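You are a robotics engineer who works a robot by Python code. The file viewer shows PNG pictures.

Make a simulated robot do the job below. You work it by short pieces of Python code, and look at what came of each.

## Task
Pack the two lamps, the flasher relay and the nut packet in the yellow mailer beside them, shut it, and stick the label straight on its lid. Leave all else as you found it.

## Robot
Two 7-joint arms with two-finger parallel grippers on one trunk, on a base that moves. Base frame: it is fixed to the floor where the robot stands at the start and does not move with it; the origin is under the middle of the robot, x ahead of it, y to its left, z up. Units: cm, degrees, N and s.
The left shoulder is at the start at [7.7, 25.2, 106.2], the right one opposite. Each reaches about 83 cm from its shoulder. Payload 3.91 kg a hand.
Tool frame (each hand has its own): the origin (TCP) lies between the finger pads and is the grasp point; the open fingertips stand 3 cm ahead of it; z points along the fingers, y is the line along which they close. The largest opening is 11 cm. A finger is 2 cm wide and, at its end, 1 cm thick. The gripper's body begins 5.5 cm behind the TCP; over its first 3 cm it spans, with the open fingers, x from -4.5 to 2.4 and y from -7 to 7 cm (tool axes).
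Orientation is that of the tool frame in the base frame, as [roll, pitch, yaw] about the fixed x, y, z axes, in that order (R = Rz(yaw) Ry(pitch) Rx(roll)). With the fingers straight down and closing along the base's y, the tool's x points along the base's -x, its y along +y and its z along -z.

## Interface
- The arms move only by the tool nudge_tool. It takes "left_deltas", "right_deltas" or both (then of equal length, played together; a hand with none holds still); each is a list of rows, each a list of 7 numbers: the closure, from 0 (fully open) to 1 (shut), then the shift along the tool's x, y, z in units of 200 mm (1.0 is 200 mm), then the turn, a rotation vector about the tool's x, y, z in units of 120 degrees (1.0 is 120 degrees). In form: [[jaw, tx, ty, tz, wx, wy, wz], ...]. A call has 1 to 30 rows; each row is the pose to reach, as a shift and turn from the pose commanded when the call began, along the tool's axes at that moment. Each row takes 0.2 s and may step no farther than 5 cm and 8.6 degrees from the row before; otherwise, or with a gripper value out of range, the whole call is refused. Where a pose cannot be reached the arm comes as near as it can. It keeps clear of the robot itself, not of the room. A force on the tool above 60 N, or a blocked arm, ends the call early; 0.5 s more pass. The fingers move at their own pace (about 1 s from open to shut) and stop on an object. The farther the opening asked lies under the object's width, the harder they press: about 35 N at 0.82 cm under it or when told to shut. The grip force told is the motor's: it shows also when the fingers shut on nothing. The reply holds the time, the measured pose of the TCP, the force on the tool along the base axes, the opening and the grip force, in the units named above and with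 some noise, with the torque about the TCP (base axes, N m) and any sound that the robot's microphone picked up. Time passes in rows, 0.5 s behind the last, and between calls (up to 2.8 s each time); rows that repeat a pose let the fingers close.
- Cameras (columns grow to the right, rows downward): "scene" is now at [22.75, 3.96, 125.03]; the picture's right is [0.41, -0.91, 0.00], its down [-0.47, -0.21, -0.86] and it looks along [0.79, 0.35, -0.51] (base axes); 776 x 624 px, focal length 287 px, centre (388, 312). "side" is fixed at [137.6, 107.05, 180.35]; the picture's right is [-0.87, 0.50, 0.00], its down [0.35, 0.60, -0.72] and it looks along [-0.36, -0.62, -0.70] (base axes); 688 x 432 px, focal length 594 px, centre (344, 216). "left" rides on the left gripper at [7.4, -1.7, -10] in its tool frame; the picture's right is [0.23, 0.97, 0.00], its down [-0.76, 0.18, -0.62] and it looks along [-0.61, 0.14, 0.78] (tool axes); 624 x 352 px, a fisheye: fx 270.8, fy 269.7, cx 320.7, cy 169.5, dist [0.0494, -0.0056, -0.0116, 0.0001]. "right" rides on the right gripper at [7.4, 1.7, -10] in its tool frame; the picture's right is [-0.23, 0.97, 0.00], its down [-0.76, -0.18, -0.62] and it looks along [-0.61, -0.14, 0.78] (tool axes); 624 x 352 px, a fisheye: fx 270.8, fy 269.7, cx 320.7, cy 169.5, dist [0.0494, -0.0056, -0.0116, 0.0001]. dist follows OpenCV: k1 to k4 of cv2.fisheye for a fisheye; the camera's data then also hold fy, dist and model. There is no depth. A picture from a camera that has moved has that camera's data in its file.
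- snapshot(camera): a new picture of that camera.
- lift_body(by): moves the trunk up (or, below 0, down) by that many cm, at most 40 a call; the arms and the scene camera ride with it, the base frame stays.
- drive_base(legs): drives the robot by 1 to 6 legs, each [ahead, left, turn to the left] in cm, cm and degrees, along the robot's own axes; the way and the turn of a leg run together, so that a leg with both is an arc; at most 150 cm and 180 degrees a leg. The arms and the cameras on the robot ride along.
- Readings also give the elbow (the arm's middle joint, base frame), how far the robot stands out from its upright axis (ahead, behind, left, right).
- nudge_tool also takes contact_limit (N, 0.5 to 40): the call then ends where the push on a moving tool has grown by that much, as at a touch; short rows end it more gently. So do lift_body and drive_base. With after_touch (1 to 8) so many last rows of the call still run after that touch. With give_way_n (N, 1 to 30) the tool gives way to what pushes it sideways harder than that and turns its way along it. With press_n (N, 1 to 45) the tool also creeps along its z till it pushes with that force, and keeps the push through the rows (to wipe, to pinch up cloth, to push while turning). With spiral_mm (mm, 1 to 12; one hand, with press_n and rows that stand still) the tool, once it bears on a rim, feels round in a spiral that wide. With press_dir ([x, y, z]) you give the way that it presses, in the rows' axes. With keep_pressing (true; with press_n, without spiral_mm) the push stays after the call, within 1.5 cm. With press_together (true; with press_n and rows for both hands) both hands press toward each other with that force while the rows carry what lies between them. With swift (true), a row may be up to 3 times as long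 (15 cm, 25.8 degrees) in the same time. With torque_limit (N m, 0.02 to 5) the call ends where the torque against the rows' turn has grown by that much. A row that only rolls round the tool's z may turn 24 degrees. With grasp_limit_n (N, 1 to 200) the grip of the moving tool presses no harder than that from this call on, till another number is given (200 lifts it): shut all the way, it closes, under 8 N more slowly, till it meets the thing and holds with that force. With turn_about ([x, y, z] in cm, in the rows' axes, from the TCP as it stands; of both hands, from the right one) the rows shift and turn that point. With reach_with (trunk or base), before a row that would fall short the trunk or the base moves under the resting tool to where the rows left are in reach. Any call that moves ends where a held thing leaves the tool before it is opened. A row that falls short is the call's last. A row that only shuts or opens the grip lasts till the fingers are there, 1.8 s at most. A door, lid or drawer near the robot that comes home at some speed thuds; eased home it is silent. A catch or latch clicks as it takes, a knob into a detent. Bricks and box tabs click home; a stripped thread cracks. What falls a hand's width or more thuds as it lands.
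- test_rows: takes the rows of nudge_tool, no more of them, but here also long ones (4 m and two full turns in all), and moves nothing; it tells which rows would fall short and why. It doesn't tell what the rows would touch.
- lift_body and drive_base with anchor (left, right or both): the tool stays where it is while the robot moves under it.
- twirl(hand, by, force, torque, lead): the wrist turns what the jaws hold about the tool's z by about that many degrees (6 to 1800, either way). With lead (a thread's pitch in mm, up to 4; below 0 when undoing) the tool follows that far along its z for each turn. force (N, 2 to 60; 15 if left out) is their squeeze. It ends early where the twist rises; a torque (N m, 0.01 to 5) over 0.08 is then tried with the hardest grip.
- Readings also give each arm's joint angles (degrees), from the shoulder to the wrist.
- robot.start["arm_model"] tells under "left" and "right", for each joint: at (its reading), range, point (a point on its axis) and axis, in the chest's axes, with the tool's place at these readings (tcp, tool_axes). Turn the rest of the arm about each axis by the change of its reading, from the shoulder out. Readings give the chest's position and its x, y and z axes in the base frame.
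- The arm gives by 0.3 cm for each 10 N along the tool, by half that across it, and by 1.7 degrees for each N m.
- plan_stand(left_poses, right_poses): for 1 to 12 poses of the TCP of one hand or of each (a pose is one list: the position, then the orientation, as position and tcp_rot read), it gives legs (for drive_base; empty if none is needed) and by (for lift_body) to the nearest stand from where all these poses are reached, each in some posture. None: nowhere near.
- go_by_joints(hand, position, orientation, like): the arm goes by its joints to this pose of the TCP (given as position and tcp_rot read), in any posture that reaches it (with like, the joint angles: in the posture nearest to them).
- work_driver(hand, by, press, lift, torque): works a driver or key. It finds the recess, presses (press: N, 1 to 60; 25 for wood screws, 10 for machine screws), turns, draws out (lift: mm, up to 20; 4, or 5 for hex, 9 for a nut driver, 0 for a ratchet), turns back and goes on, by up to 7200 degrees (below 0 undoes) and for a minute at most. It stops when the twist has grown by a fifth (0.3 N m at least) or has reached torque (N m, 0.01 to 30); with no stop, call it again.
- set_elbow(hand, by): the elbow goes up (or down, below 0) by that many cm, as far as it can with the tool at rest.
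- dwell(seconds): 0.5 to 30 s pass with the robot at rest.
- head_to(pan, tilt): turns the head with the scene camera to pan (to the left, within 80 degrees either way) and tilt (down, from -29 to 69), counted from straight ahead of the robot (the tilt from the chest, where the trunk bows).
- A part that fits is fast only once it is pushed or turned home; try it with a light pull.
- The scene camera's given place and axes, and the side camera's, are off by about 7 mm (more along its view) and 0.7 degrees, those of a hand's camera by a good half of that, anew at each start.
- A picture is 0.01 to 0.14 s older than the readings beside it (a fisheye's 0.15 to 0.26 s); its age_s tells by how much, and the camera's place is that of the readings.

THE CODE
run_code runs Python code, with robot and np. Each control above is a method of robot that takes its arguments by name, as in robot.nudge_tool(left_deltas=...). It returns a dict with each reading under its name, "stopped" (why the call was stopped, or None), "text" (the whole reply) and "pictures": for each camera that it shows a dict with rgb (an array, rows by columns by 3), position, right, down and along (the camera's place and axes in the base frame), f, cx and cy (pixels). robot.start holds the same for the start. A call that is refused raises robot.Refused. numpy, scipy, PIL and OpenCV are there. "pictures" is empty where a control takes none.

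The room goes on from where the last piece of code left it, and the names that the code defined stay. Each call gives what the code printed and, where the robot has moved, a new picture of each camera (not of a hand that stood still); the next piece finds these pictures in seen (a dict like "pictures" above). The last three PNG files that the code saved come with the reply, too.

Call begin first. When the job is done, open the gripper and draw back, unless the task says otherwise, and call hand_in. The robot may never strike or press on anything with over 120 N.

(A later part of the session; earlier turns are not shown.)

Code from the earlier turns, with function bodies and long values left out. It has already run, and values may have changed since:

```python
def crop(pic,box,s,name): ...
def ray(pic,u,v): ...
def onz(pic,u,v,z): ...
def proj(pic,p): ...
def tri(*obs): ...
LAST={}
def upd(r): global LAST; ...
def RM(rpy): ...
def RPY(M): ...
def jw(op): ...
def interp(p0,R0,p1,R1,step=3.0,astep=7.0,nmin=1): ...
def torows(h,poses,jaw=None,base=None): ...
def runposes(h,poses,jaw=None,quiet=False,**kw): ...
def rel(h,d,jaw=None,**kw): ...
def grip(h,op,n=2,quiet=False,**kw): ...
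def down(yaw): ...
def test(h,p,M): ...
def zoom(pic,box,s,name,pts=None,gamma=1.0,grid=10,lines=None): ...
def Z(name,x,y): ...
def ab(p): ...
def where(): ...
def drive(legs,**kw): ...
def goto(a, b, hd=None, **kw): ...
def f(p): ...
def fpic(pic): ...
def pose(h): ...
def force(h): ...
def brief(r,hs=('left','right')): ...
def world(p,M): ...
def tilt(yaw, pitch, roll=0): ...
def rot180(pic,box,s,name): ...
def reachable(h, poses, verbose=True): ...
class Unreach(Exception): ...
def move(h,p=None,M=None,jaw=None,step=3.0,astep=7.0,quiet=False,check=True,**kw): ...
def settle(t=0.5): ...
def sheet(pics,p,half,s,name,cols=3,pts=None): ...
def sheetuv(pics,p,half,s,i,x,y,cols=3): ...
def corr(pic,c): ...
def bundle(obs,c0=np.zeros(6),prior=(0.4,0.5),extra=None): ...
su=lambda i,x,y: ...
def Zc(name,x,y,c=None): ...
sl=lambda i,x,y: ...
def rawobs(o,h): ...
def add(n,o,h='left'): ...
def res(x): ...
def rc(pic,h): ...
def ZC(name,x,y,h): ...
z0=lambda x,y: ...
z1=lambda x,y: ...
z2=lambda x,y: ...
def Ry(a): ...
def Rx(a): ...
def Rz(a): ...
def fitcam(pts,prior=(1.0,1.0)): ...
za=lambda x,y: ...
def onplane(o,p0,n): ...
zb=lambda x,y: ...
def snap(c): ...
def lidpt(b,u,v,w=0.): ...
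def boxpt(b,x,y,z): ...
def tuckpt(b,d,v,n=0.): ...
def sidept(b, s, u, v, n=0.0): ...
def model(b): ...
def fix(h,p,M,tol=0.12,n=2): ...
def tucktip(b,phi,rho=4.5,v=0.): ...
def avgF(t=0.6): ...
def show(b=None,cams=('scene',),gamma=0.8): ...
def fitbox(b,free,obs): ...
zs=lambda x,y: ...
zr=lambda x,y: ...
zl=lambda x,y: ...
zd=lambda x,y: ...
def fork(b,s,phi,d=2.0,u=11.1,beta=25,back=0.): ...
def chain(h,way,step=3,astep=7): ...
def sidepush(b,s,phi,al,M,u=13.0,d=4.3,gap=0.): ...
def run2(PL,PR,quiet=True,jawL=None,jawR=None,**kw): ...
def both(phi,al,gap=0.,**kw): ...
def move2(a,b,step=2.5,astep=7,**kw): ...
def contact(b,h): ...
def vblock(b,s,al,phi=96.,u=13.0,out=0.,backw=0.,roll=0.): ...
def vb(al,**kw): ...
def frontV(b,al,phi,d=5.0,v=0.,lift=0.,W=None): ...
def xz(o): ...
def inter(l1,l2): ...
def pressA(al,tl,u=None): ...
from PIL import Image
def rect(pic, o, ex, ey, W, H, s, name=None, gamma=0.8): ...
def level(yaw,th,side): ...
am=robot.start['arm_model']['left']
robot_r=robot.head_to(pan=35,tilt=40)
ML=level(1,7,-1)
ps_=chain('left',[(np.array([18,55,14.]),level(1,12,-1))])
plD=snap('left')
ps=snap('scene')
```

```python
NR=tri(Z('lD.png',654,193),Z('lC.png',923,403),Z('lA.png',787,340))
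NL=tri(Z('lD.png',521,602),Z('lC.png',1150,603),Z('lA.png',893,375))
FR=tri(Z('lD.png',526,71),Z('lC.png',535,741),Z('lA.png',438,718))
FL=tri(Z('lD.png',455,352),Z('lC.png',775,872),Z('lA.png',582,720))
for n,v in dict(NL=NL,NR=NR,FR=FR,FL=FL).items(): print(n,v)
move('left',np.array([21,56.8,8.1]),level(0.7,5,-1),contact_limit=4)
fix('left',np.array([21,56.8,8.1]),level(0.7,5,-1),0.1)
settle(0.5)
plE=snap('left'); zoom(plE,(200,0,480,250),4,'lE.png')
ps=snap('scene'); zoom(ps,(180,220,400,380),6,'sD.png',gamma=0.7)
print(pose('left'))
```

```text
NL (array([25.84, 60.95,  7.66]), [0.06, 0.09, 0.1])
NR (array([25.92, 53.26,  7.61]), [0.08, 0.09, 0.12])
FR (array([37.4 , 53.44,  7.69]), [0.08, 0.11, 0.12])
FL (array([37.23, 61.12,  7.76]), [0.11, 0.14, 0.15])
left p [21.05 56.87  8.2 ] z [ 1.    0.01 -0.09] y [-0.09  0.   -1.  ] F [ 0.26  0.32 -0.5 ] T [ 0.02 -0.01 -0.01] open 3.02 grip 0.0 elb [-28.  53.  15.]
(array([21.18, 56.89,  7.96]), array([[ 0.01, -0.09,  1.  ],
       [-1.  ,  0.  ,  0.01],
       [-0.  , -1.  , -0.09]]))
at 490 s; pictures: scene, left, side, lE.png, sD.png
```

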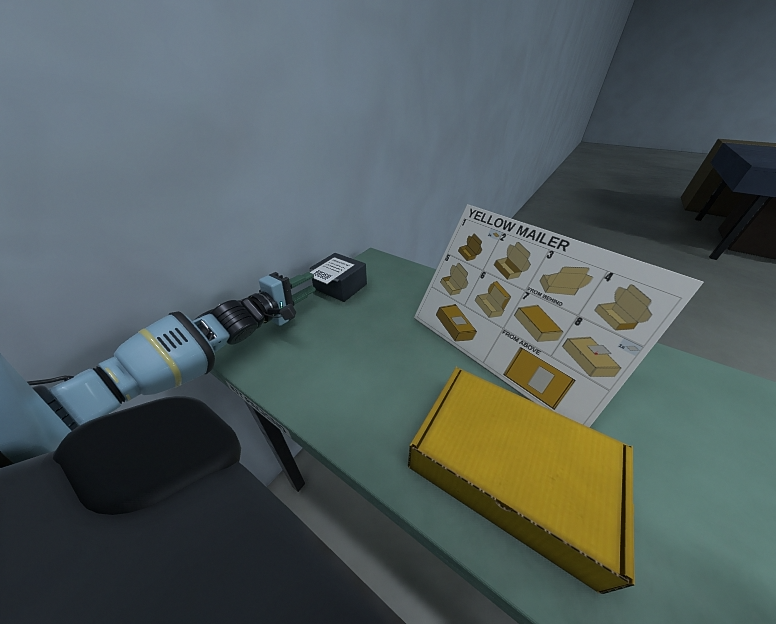

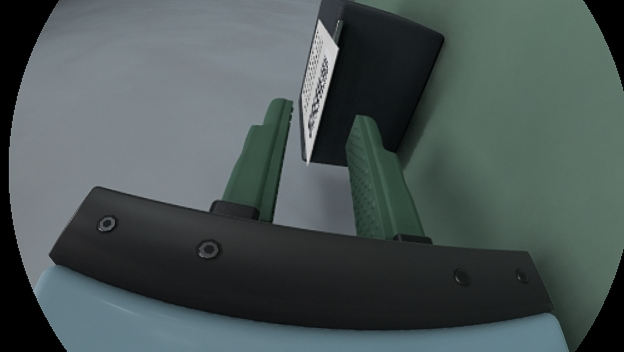

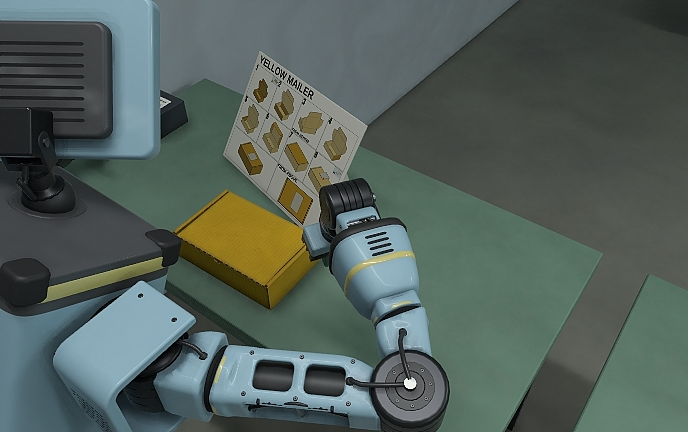

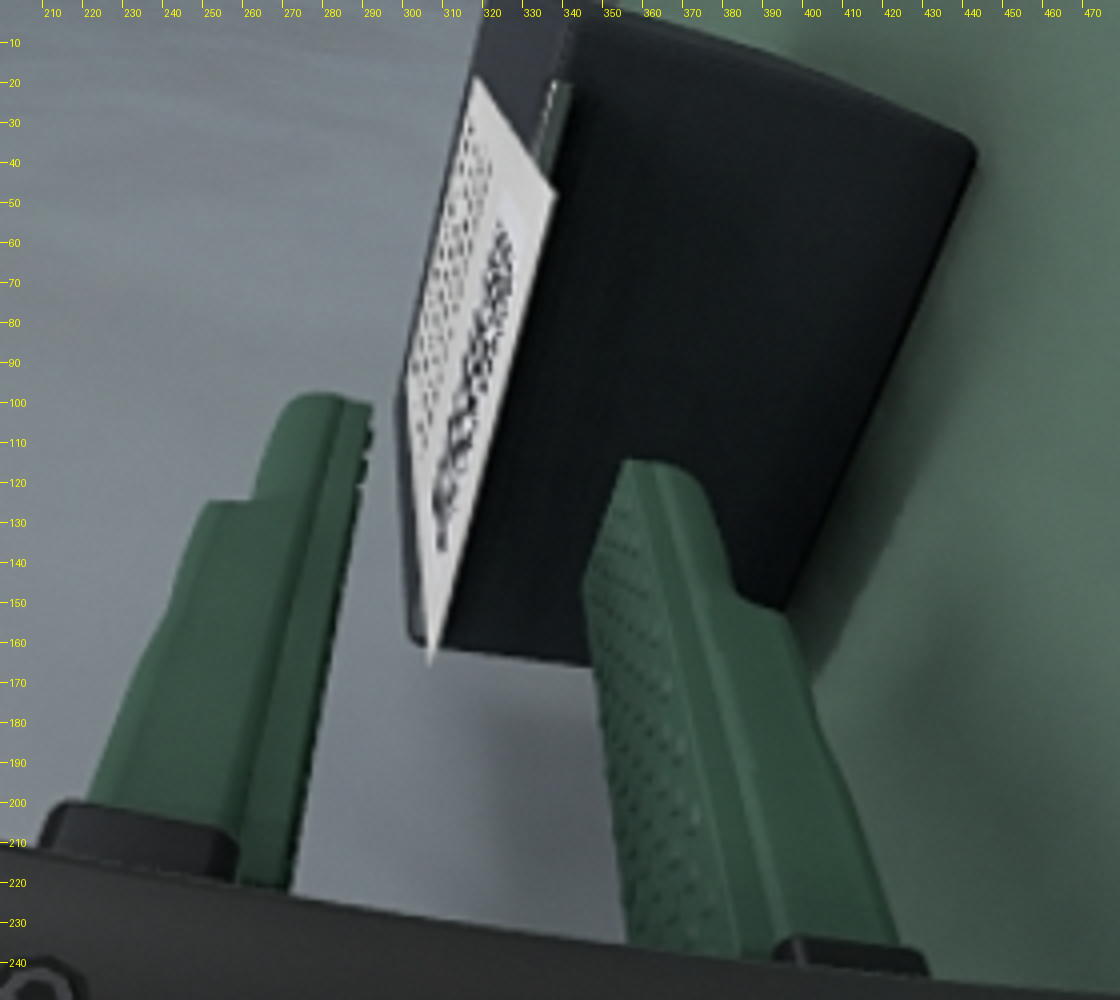

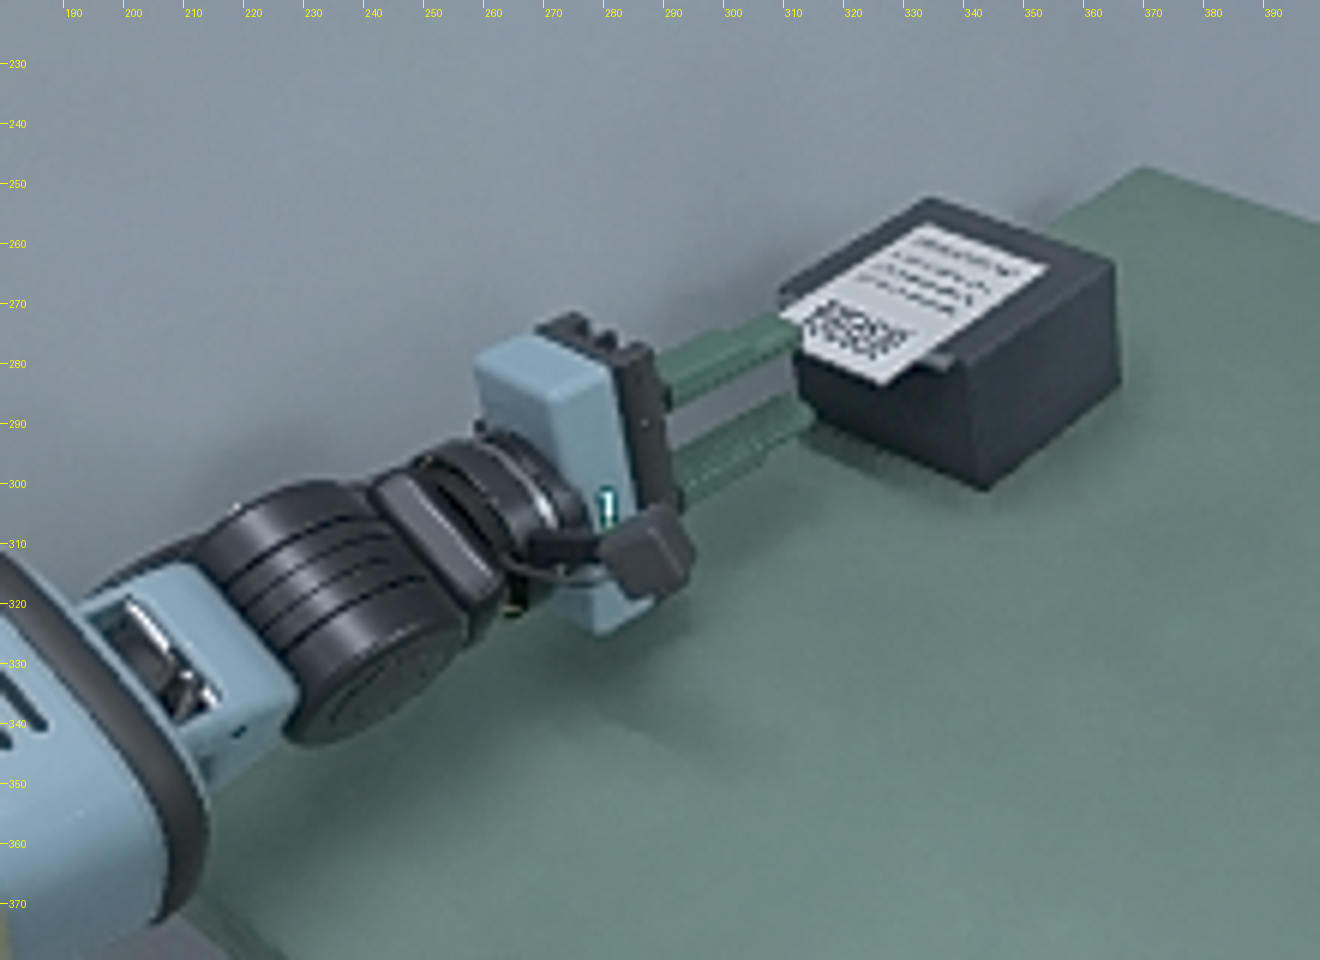

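```python
ML=level(0.8,3,-1)
pg=np.array([24.9,57.1,7.74])
move('left',np.array([22.0,57.1,7.9]),ML,contact_limit=4,quiet=True)
move('left',pg,ML,contact_limit=4,step=1.0)
fix('left',pg,ML,0.1)
grip('left',1.2)
settle(0.5)
plF=snap('left'); zoom(plF,(220,0,420,250),4,'lF.png')
ps=snap('scene'); zoom(ps,(240,230,380,340),8,'sD.png',gamma=0.7)
print(pose('left'))
print('NR',tri(Z('lD.png',654,193),Z('lE.png',558,194)))
```

```text
left p [24.95 57.05  7.71] z [ 1.    0.02 -0.05] y [-0.05 -0.01 -1.  ] F [-0.69  0.42 -0.1 ] T [-0.01 -0.   -0.03] open 3.02 grip 0.1 elb [-24.  53.  14.]
left p [24.93 57.05  7.73] z [ 1.    0.01 -0.06] y [-0.06  0.   -1.  ] F [ 0.41 -0.3  -1.  ] T [0.01 0.02 0.  ] open 1.16 grip 0.0 elb [-24.  53.  14.]
(array([24.93, 57.05,  7.73]), array([[ 0.01, -0.06,  1.  ],
       [-1.  ,  0.  ,  0.01],
       [-0.  , -1.  , -0.06]]))
NR (array([26.77, 53.5 ,  7.25]), [0.01, 0.01])
at 495 s; pictures: scene, left, side, lF.png, sD.png
```

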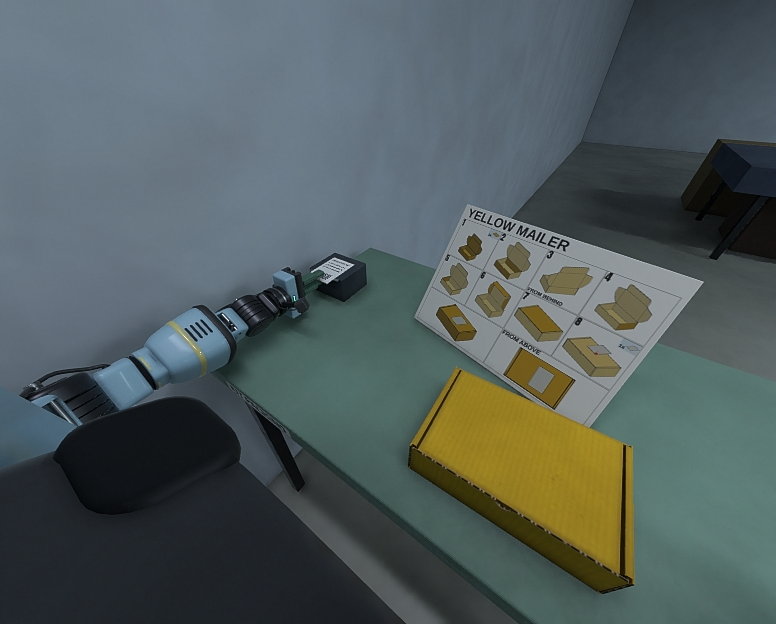

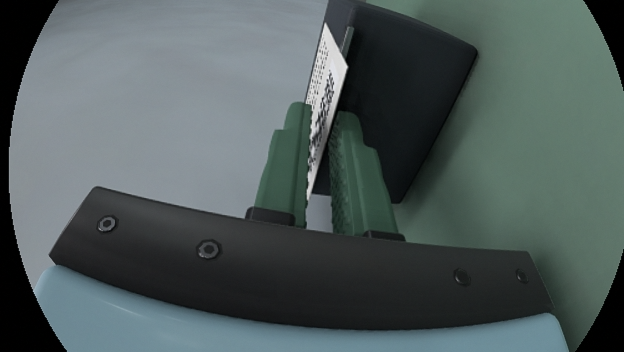

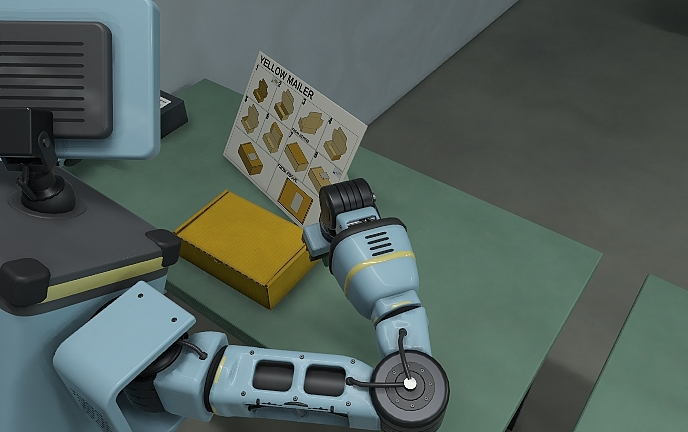

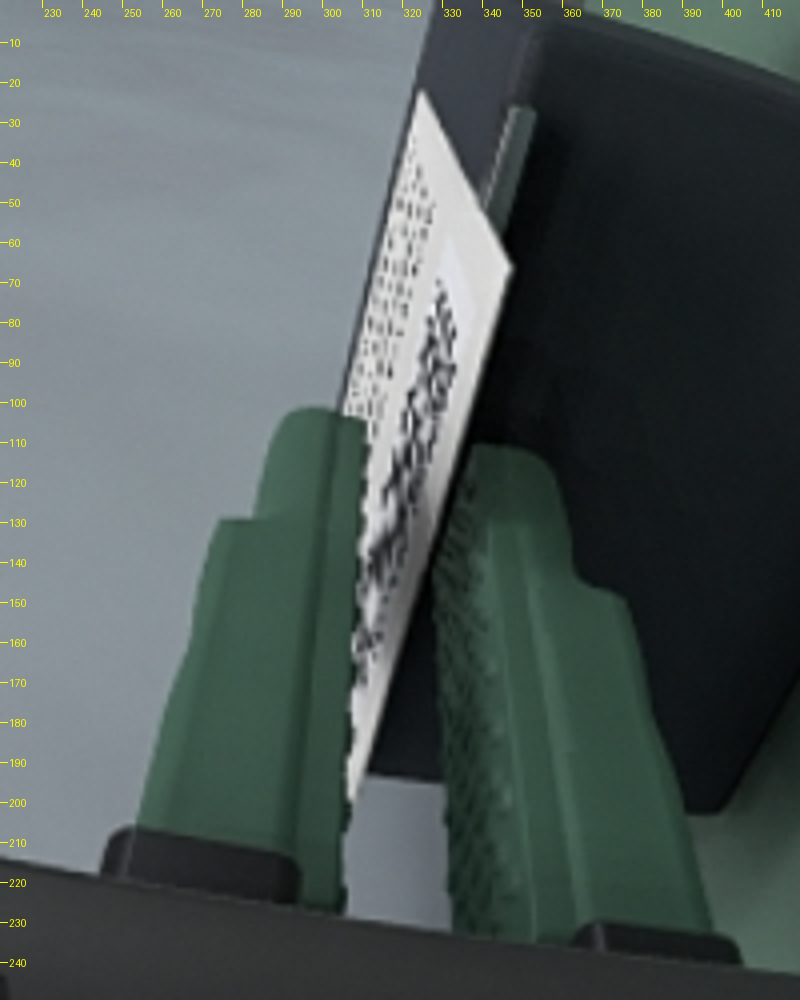

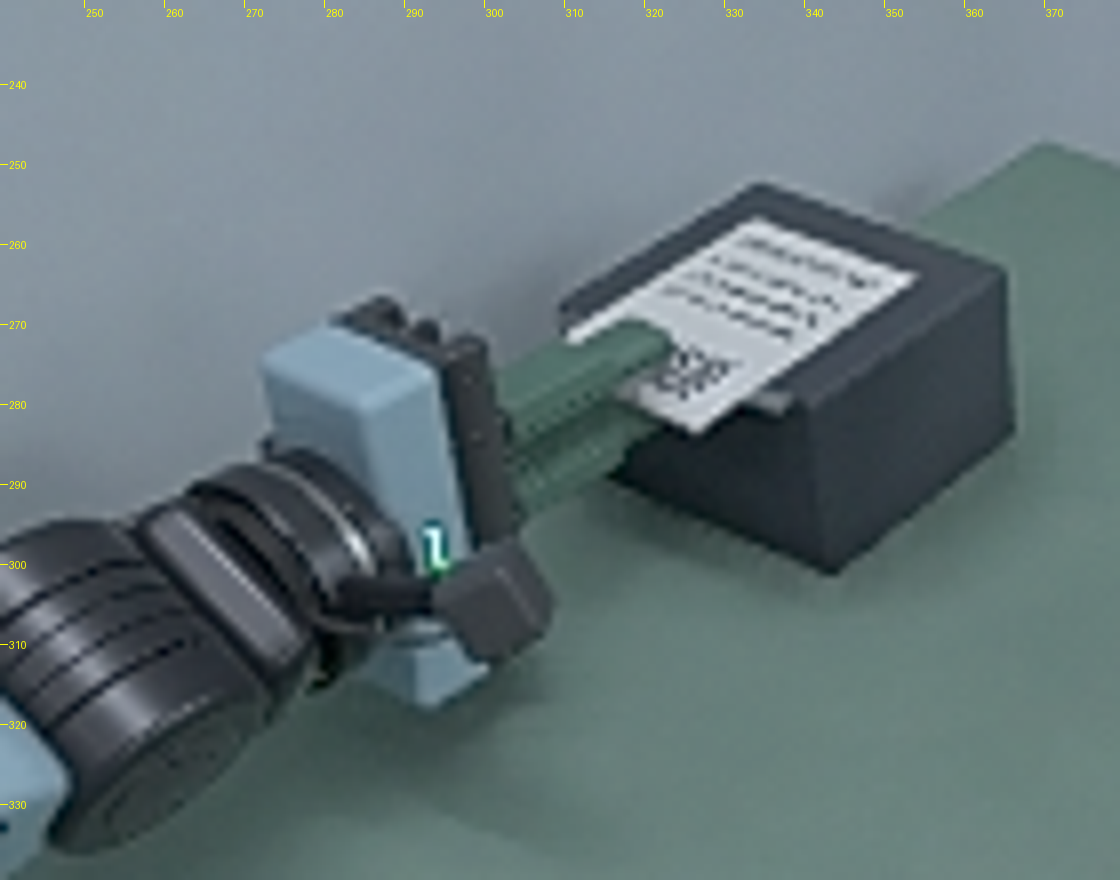

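```python
print('NR',tri(Z('lF.png',515,268),Z('lC.png',923,403),Z('lA.png',787,340),Z('lD.png',654,193)))
print('FR',tri(Z('lF.png',421,88),Z('lC.png',535,741),Z('lA.png',438,718),Z('lD.png',526,71)))
grip('left',0.0,n=3,grasp_limit_n=25)
settle(0.5); print(avgF())
plG=snap('left'); zoom(plG,(220,0,420,250),4,'lG.png')
ps=snap('scene'); zoom(ps,(240,230,380,340),8,'sD.png',gamma=0.7)
```

```text
NR (array([25.95, 53.32,  7.5 ]), [0.19, 0.07, 0.21, 0.03])
FR (array([37.46, 53.51,  7.57]), [0.21, 0.1, 0.21, 0.05])
left p [24.92 57.2   7.87] z [ 1.    0.01 -0.05] y [-0.05 -0.   -1.  ] F [-0.84 -0.17  2.  ] T [ 0.01 -0.3   0.01] open 0.0 grip 16.8 elb [-24.  52.  14.]
(array([ 0.54, -0.02,  1.6 ]), array([0.44, 0.24, 0.8 ]), array([ 0.03, -0.32, -0.03]), array([-0.03,  0.01,  0.02]))
at 497 s; pictures: scene, left, side, lG.png, sD.png
```

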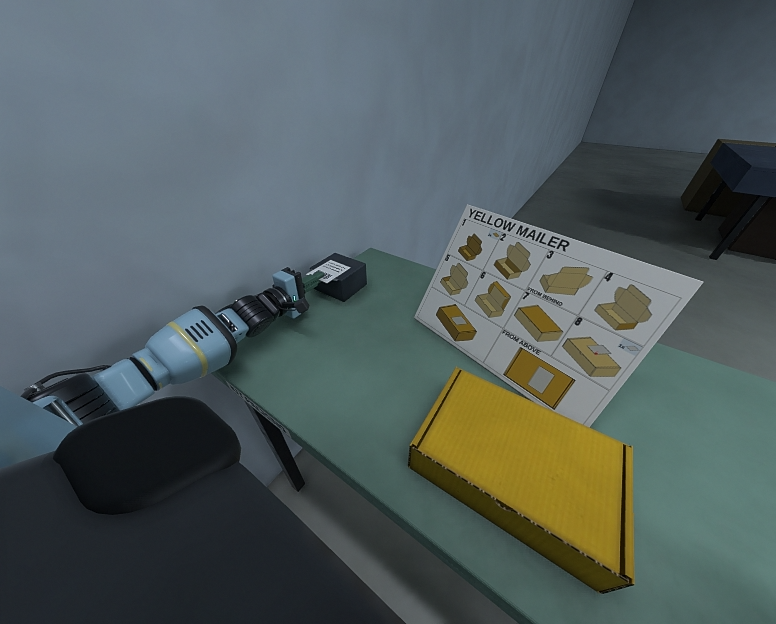

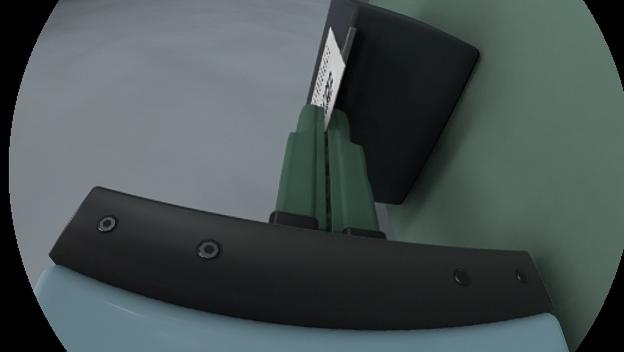

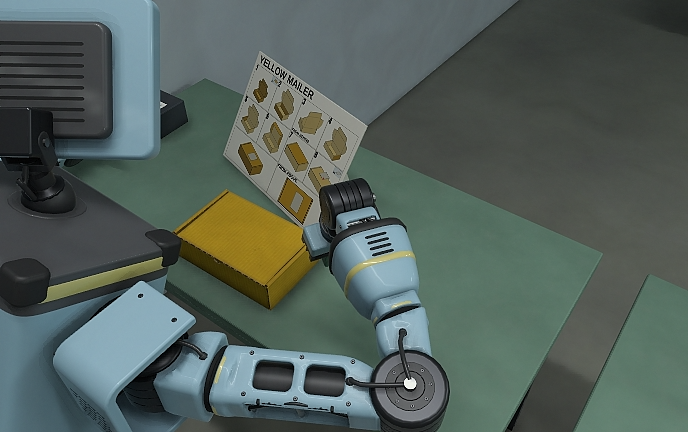

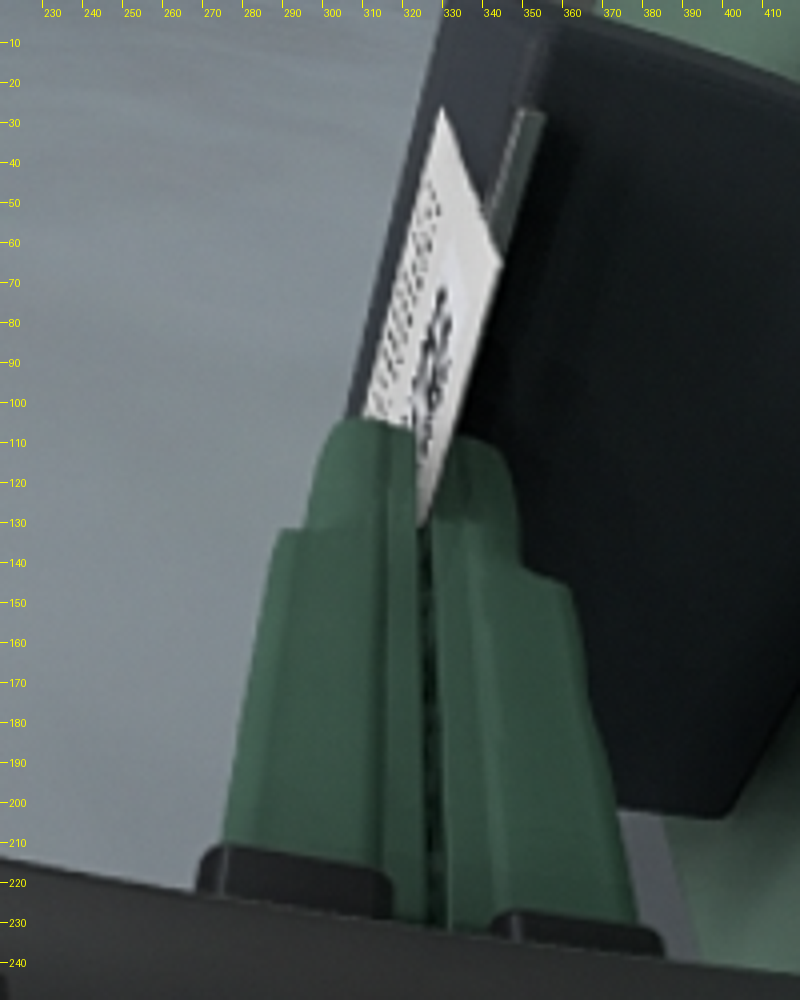

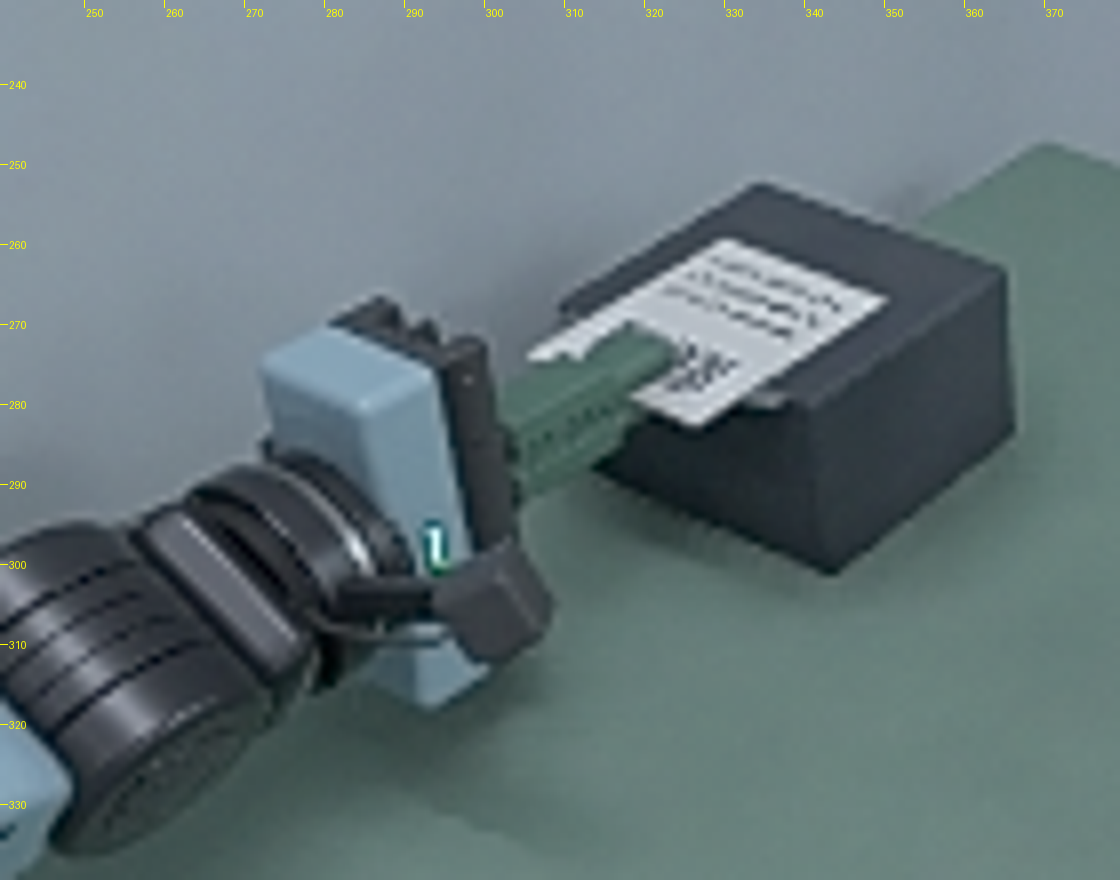

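```python
p,M=pose('left')
move('left',np.array([24.9,57.1,8.8]),level(0.8,1,-1),step=0.4)
print(avgF())
move('left',np.array([24.5,57.1,12.0]),level(0.8,1,-1),step=1.0)
settle(0.5); print(avgF())
plG=snap('left'); zoom(plG,(220,0,420,250),4,'lG.png')
ps=snap('scene'); zoom(ps,(240,220,380,330),8,'sD.png',gamma=0.7)
```

```text
left p [24.84 57.04  8.69] z [ 1.    0.01 -0.02] y [-0.02  0.   -1.  ] F [ 0.11 -0.49 -0.3 ] T [-0.01 -0.    0.  ] open 0.0 grip 16.5 elb [-25.  53.  14.]
(array([ 0.07, -0.58, -0.1 ]), array([-0.21,  0.75,  0.1 ]), array([ 0.02, -0.01,  0.04]), array([-0.02,  0.01,  0.  ]))
left p [24.69 57.03 12.02] z [ 1.    0.01 -0.01] y [-0.01 -0.   -1.  ] F [0.07 0.41 0.2 ] T [-0.01  0.02 -0.02] open 0.0 grip 16.7 elb [-25.  53.  15.]
(array([ 0.01, -0.22, -0.7 ]), array([-1.16, -0.14, -0.5 ]), array([-0.01, -0.02, -0.01]), array([ 0.01, -0.02, -0.04]))
at 501 s; pictures: scene, left, side, lG.png, sD.png
```

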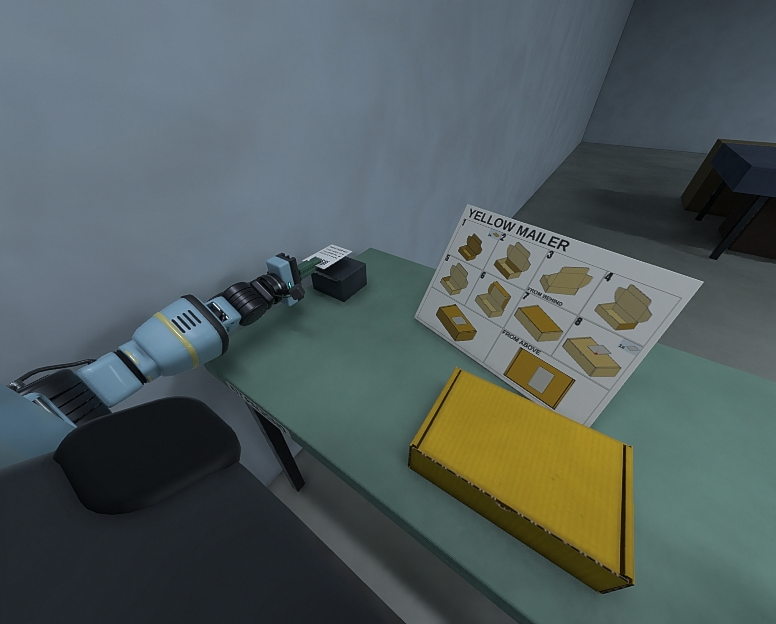

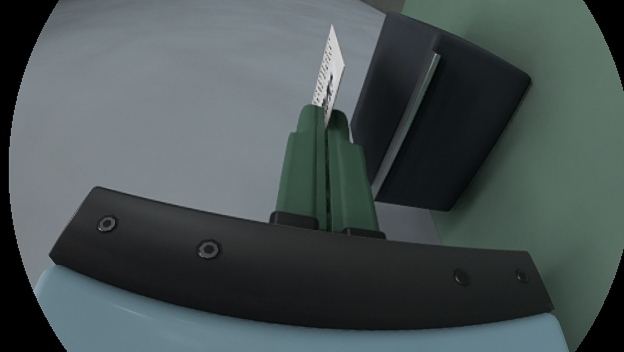

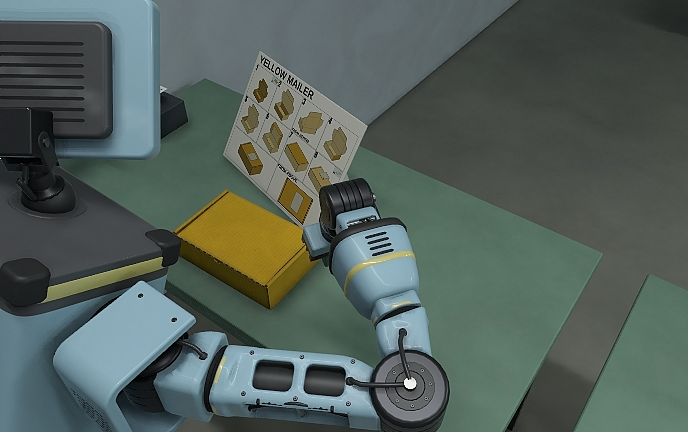

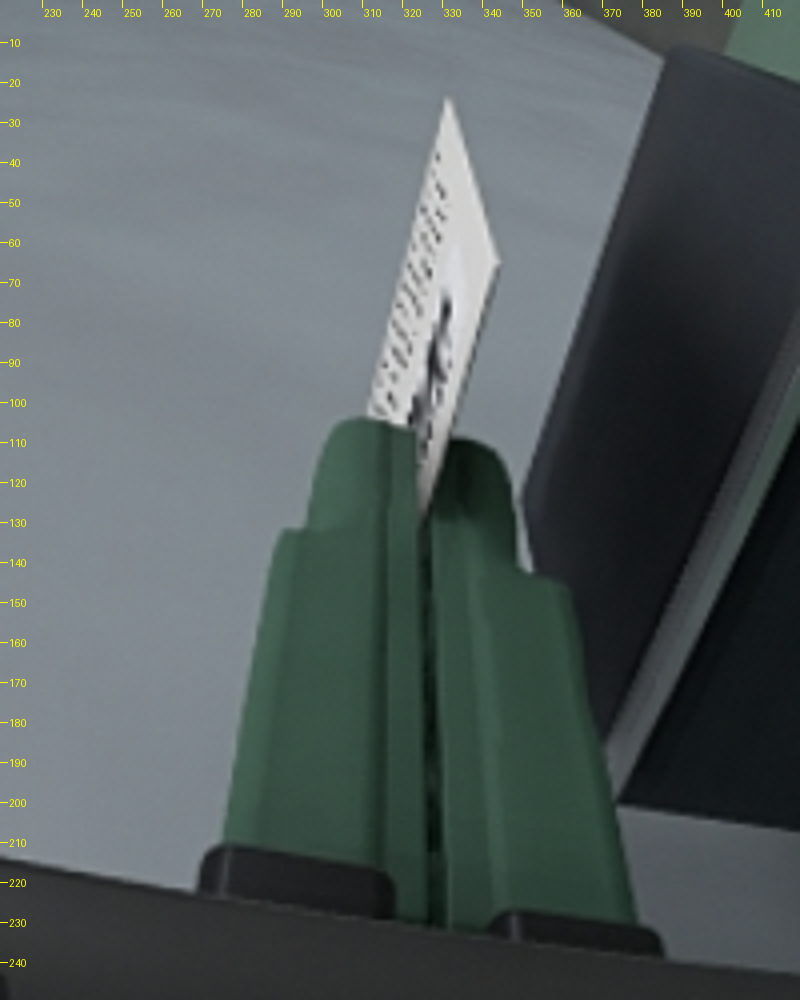

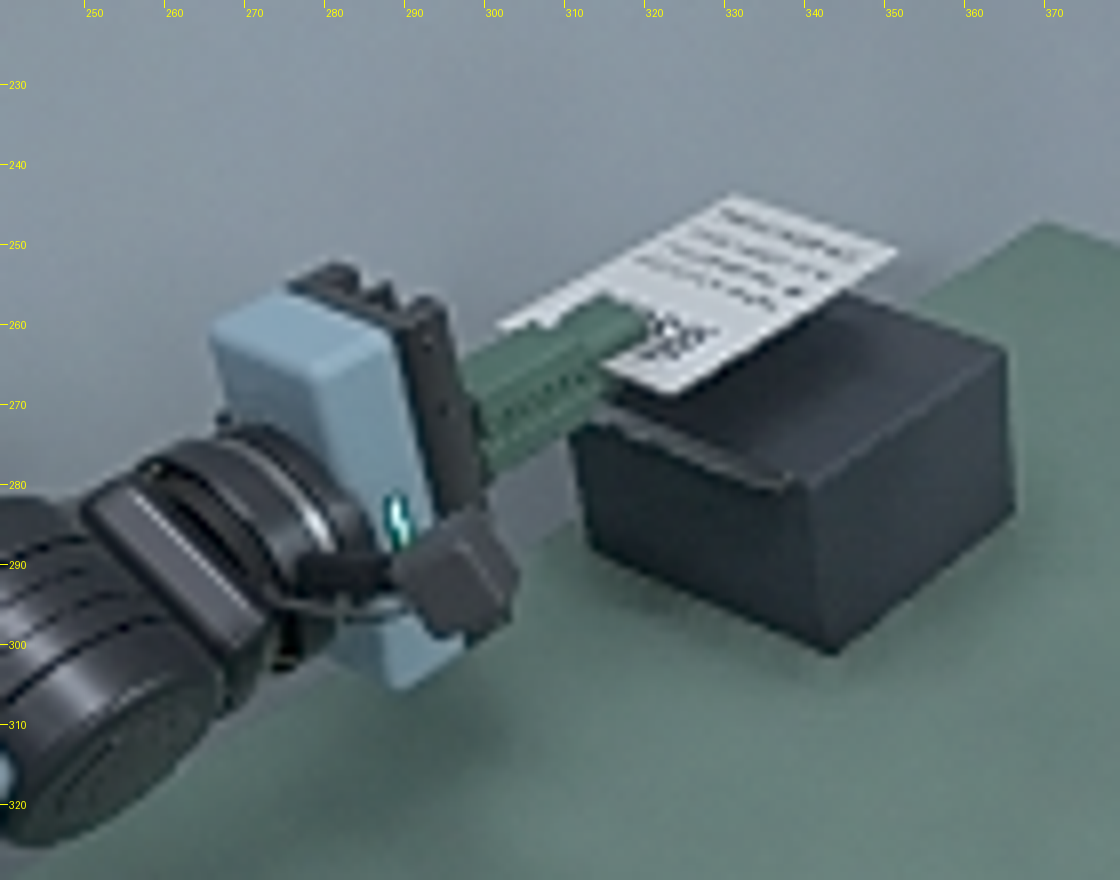

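```python
move('left',np.array([16,52,17.0]),level(1,5,-1))
way=[(np.array([9,35,17.]),level(1,8,-1)),(np.array([5,-1.5,15.]),level(1.4,8,-1)),(np.array([4.2,-1.5,9.3]),level(1.4,8,-1)),(np.array([-2.5,-1.5,10]),level(1.4,8,-1))]
ps_=chain('left',way,step=4)
print(len(ps_),reachable('left',ps_))
print(LAST['left_joint angles'])
upd(robot.head_to(pan=0,tilt=45))
```

```text
left p [15.76 52.   17.22] z [ 1.    0.02 -0.09] y [-0.09 -0.   -1.  ] F [0.01 0.76 0.1 ] T [0.   0.01 0.  ] open 0.0 grip 16.1 elb [-34.  54.  16.]
UNREACHABLE left hand would fall short: row 5, 6, 7, 8, 9, 10, 11, 12, 13, 14, 15, 16, 17, 18, 19 (row 5: joint 4 at its end (1 is at the shoulder); short by 0.7 cm and 0.0 degrees; no clear posture reaches the last pose from here; it does with the base -10.0 cm ahead and 0.0 to the left; it does with the tool turned by [2.0, 1.0, -15.0] degrees about the base axes; with reach_with the robot looks for a place from which the rows are in reach)
19 False
[2.7, 58.1, 25.1, 114.9, 24.2, -16.7, 127.8]
at 504 s; pictures: scene, left, side
```

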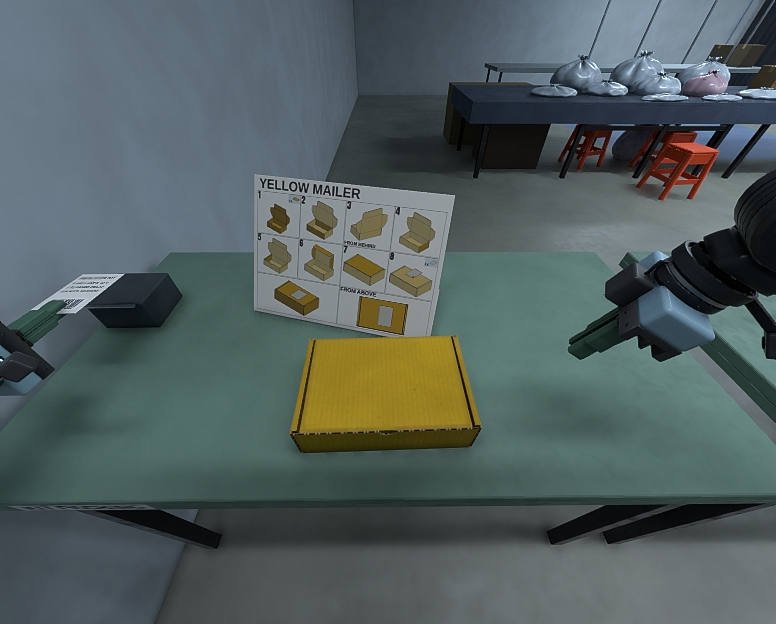

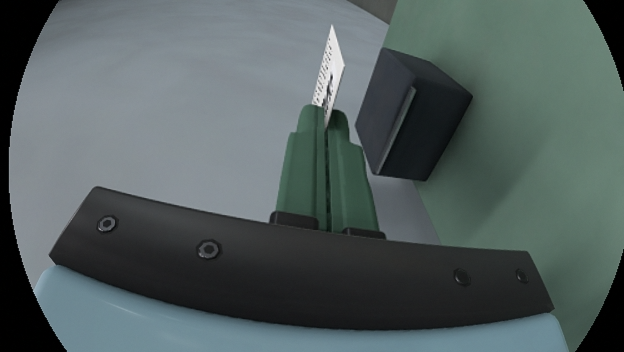

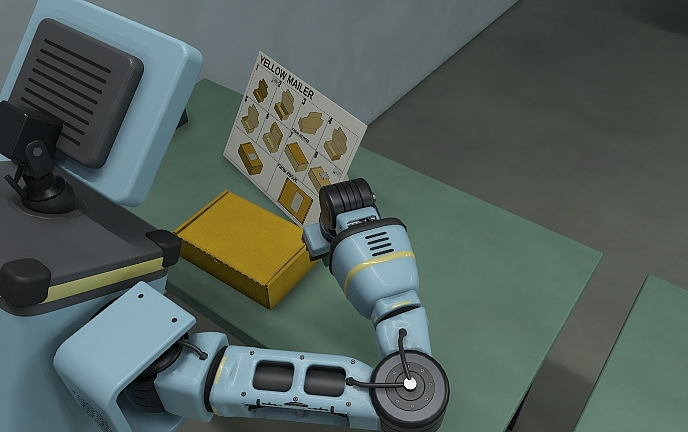

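```python
upd(robot.head_to(pan=-80,tilt=20)); p1=snap('scene'); Image.fromarray((255*(p1['rgb']/255.)**0.7).astype(np.uint8)).save('h1.png')
upd(robot.head_to(pan=80,tilt=20)); p2=snap('scene'); Image.fromarray((255*(p2['rgb']/255.)**0.7).astype(np.uint8)).save('h2.png')
upd(robot.head_to(pan=0,tilt=40))
import inspect
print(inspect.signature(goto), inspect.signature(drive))
print(p1['position'],p1['along'])
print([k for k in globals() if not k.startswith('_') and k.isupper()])
```

```text
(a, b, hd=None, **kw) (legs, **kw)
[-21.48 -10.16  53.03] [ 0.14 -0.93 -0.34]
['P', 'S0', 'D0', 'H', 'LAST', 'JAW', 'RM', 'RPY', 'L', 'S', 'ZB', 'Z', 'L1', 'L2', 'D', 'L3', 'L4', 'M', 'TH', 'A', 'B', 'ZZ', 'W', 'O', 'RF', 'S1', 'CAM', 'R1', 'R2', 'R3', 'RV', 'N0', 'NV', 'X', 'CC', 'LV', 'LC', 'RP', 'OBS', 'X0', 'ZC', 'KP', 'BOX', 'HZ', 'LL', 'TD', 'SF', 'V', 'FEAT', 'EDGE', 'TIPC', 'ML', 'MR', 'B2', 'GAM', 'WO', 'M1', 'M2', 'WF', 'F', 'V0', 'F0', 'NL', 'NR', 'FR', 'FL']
at 510 s; pictures: scene, side, h1.png, h2.png
```

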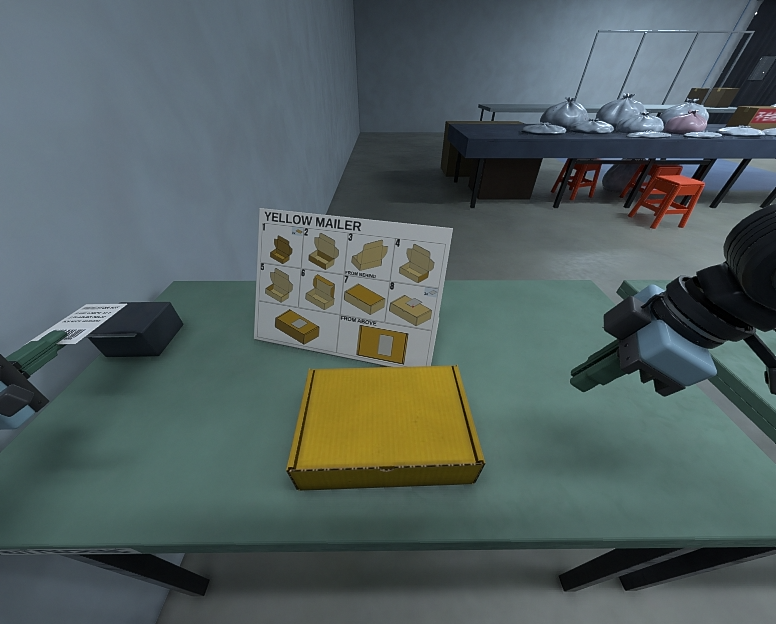

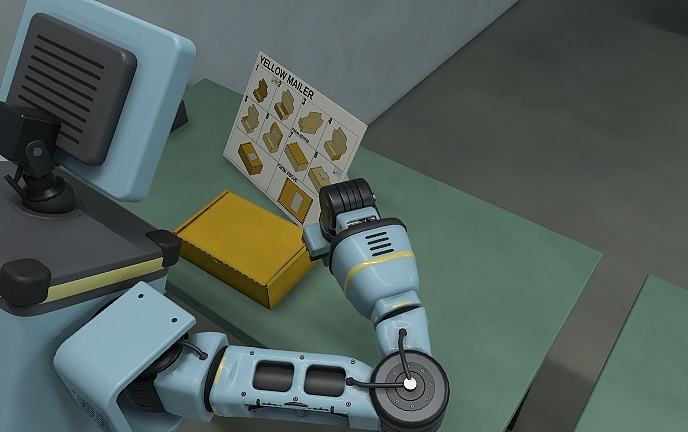

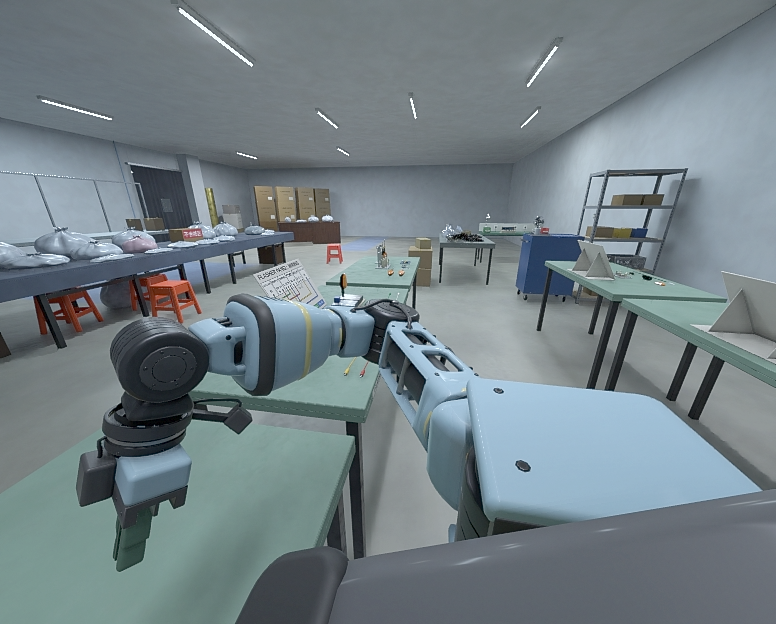

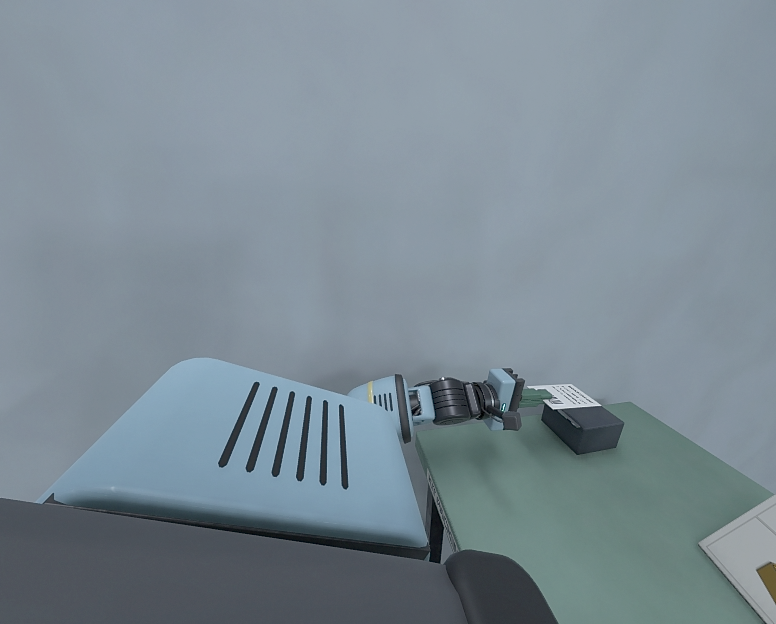

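```python
e1,e2=onz(p1,622,300,0),onz(p1,776,367,0); print(e1,e2)
assert max(e1[0],e2[0])<-100
drive([[-13,-10,0]])
print(brief(LAST)); print(LAST['robot x, y, heading'])
way=[(np.array([6,30,17.]),level(1,8,-1)),(np.array([5,-1.5,15.]),level(1.4,8,-1)),(np.array([4.2,-1.5,9.3]),level(1.4,8,-1)),(np.array([-2.5,-1.5,10]),level(1.4,8,-1))]
ps_=chain('left',way,step=4)
print(len(ps_),reachable('left',ps_))
```

```text
[-139.21 -200.06    0.  ] [-145.76 -120.54    0.  ]
robot 162.29 51.14 -155.9 ab [168.96 -20.18] rel heading -180.20000000000002 stands [54.7, 29.7, 61.6, 61.9]
left p [ 2.75 42.21 17.11] z [ 1.    0.02 -0.09] y [-0.09 -0.   -1.  ] F [-0.07  0.58  0.5 ] T [-0.02  0.02  0.06] open 0.0 grip 16.1 elb [-47.  44.  16.]
right p [ -5.   -35.73  20.9 ] z [ 0.17  0.3  -0.94] y [-0.87  0.5   0.  ] F [ 0.09 -0.04 -0.2 ] T [-0.    0.01 -0.01] open 0.56 grip 0.0 elb [-27. -65.  33.]
None
[162.29, 51.14, -155.9]
16 True
at 512 s; pictures: scene, right, left, side
```

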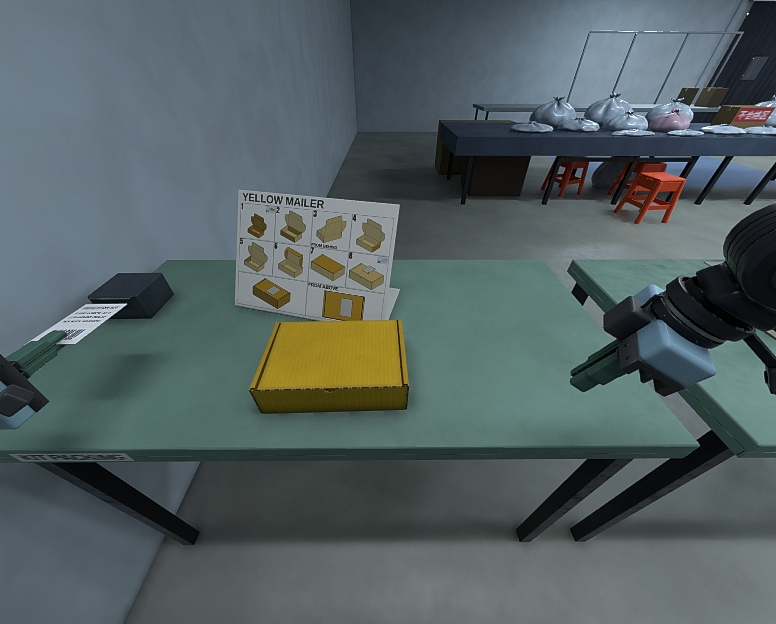

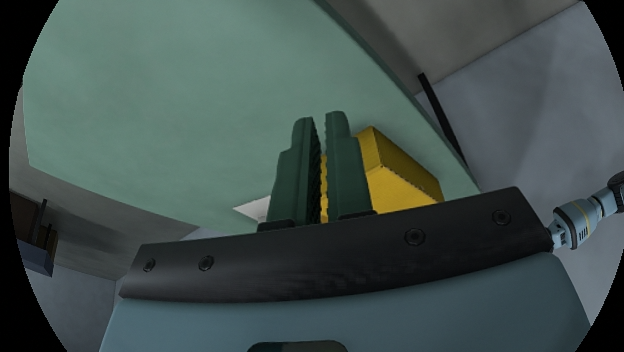

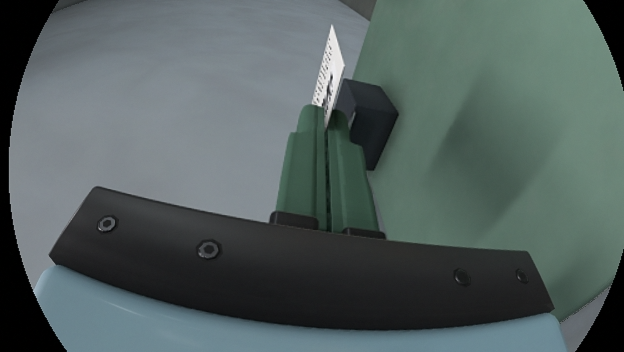

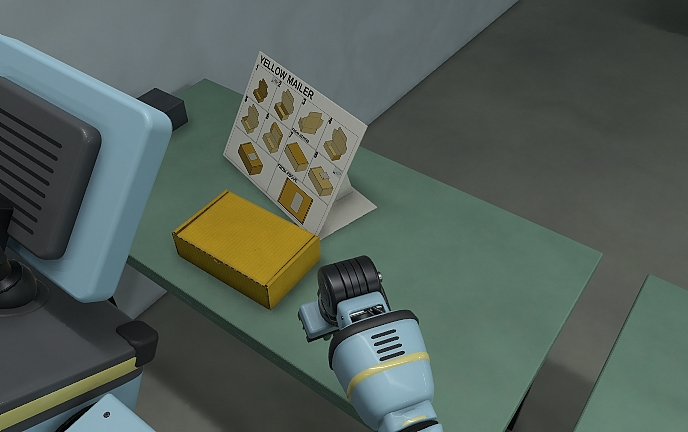

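```python
way=[(np.array([4.5,30,17.]),level(1,8,-1)),(np.array([4.2,-1.5,13.]),level(1.4,8,-1))]
ps_=chain('left',way,step=3)
runposes('left',ps_); print(LAST['left_joint angles'])
ps_=chain('right',[(np.array([6,-20,24.]),tilt(70,18)),(np.array([11,-7,22.]),tilt(85,15))])
print(reachable('right',ps_)); runposes('right',ps_,jaw=jw(10))
settle(0.6)
prH=snap('right'); zoom(prH,(100,0,540,240),3.4,'rH.png')
psH=snap('scene'); zoom(psH,(235,290,425,430),7,'sH.png',gamma=0.8)
plH=snap('left'); zoom(plH,(220,0,480,250),4,'lH.png')
```

```text
left p [ 4.35 -1.53 13.1 ] z [ 0.99  0.02 -0.14] y [-0.14 -0.   -0.99] F [-0.66 -0.25  0.6 ] T [0.02 0.01 0.  ] open 0.0 grip 16.2 elb [-35.  14.  -1.]
[36.4, 1.2, -34.8, 121.9, -40.9, -59.3, 126.4]
True
right p [11.02 -6.93 21.87] z [ 0.02  0.26 -0.97] y [-1.    0.09  0.01] F [-0.37 -0.82 -0.4 ] T [-0.01 -0.02  0.  ] open 10.02 grip 0.0 elb [ -9. -35.  36.]
at 519 s; pictures: scene, right, left, side, rH.png, sH.png, lH.png
```

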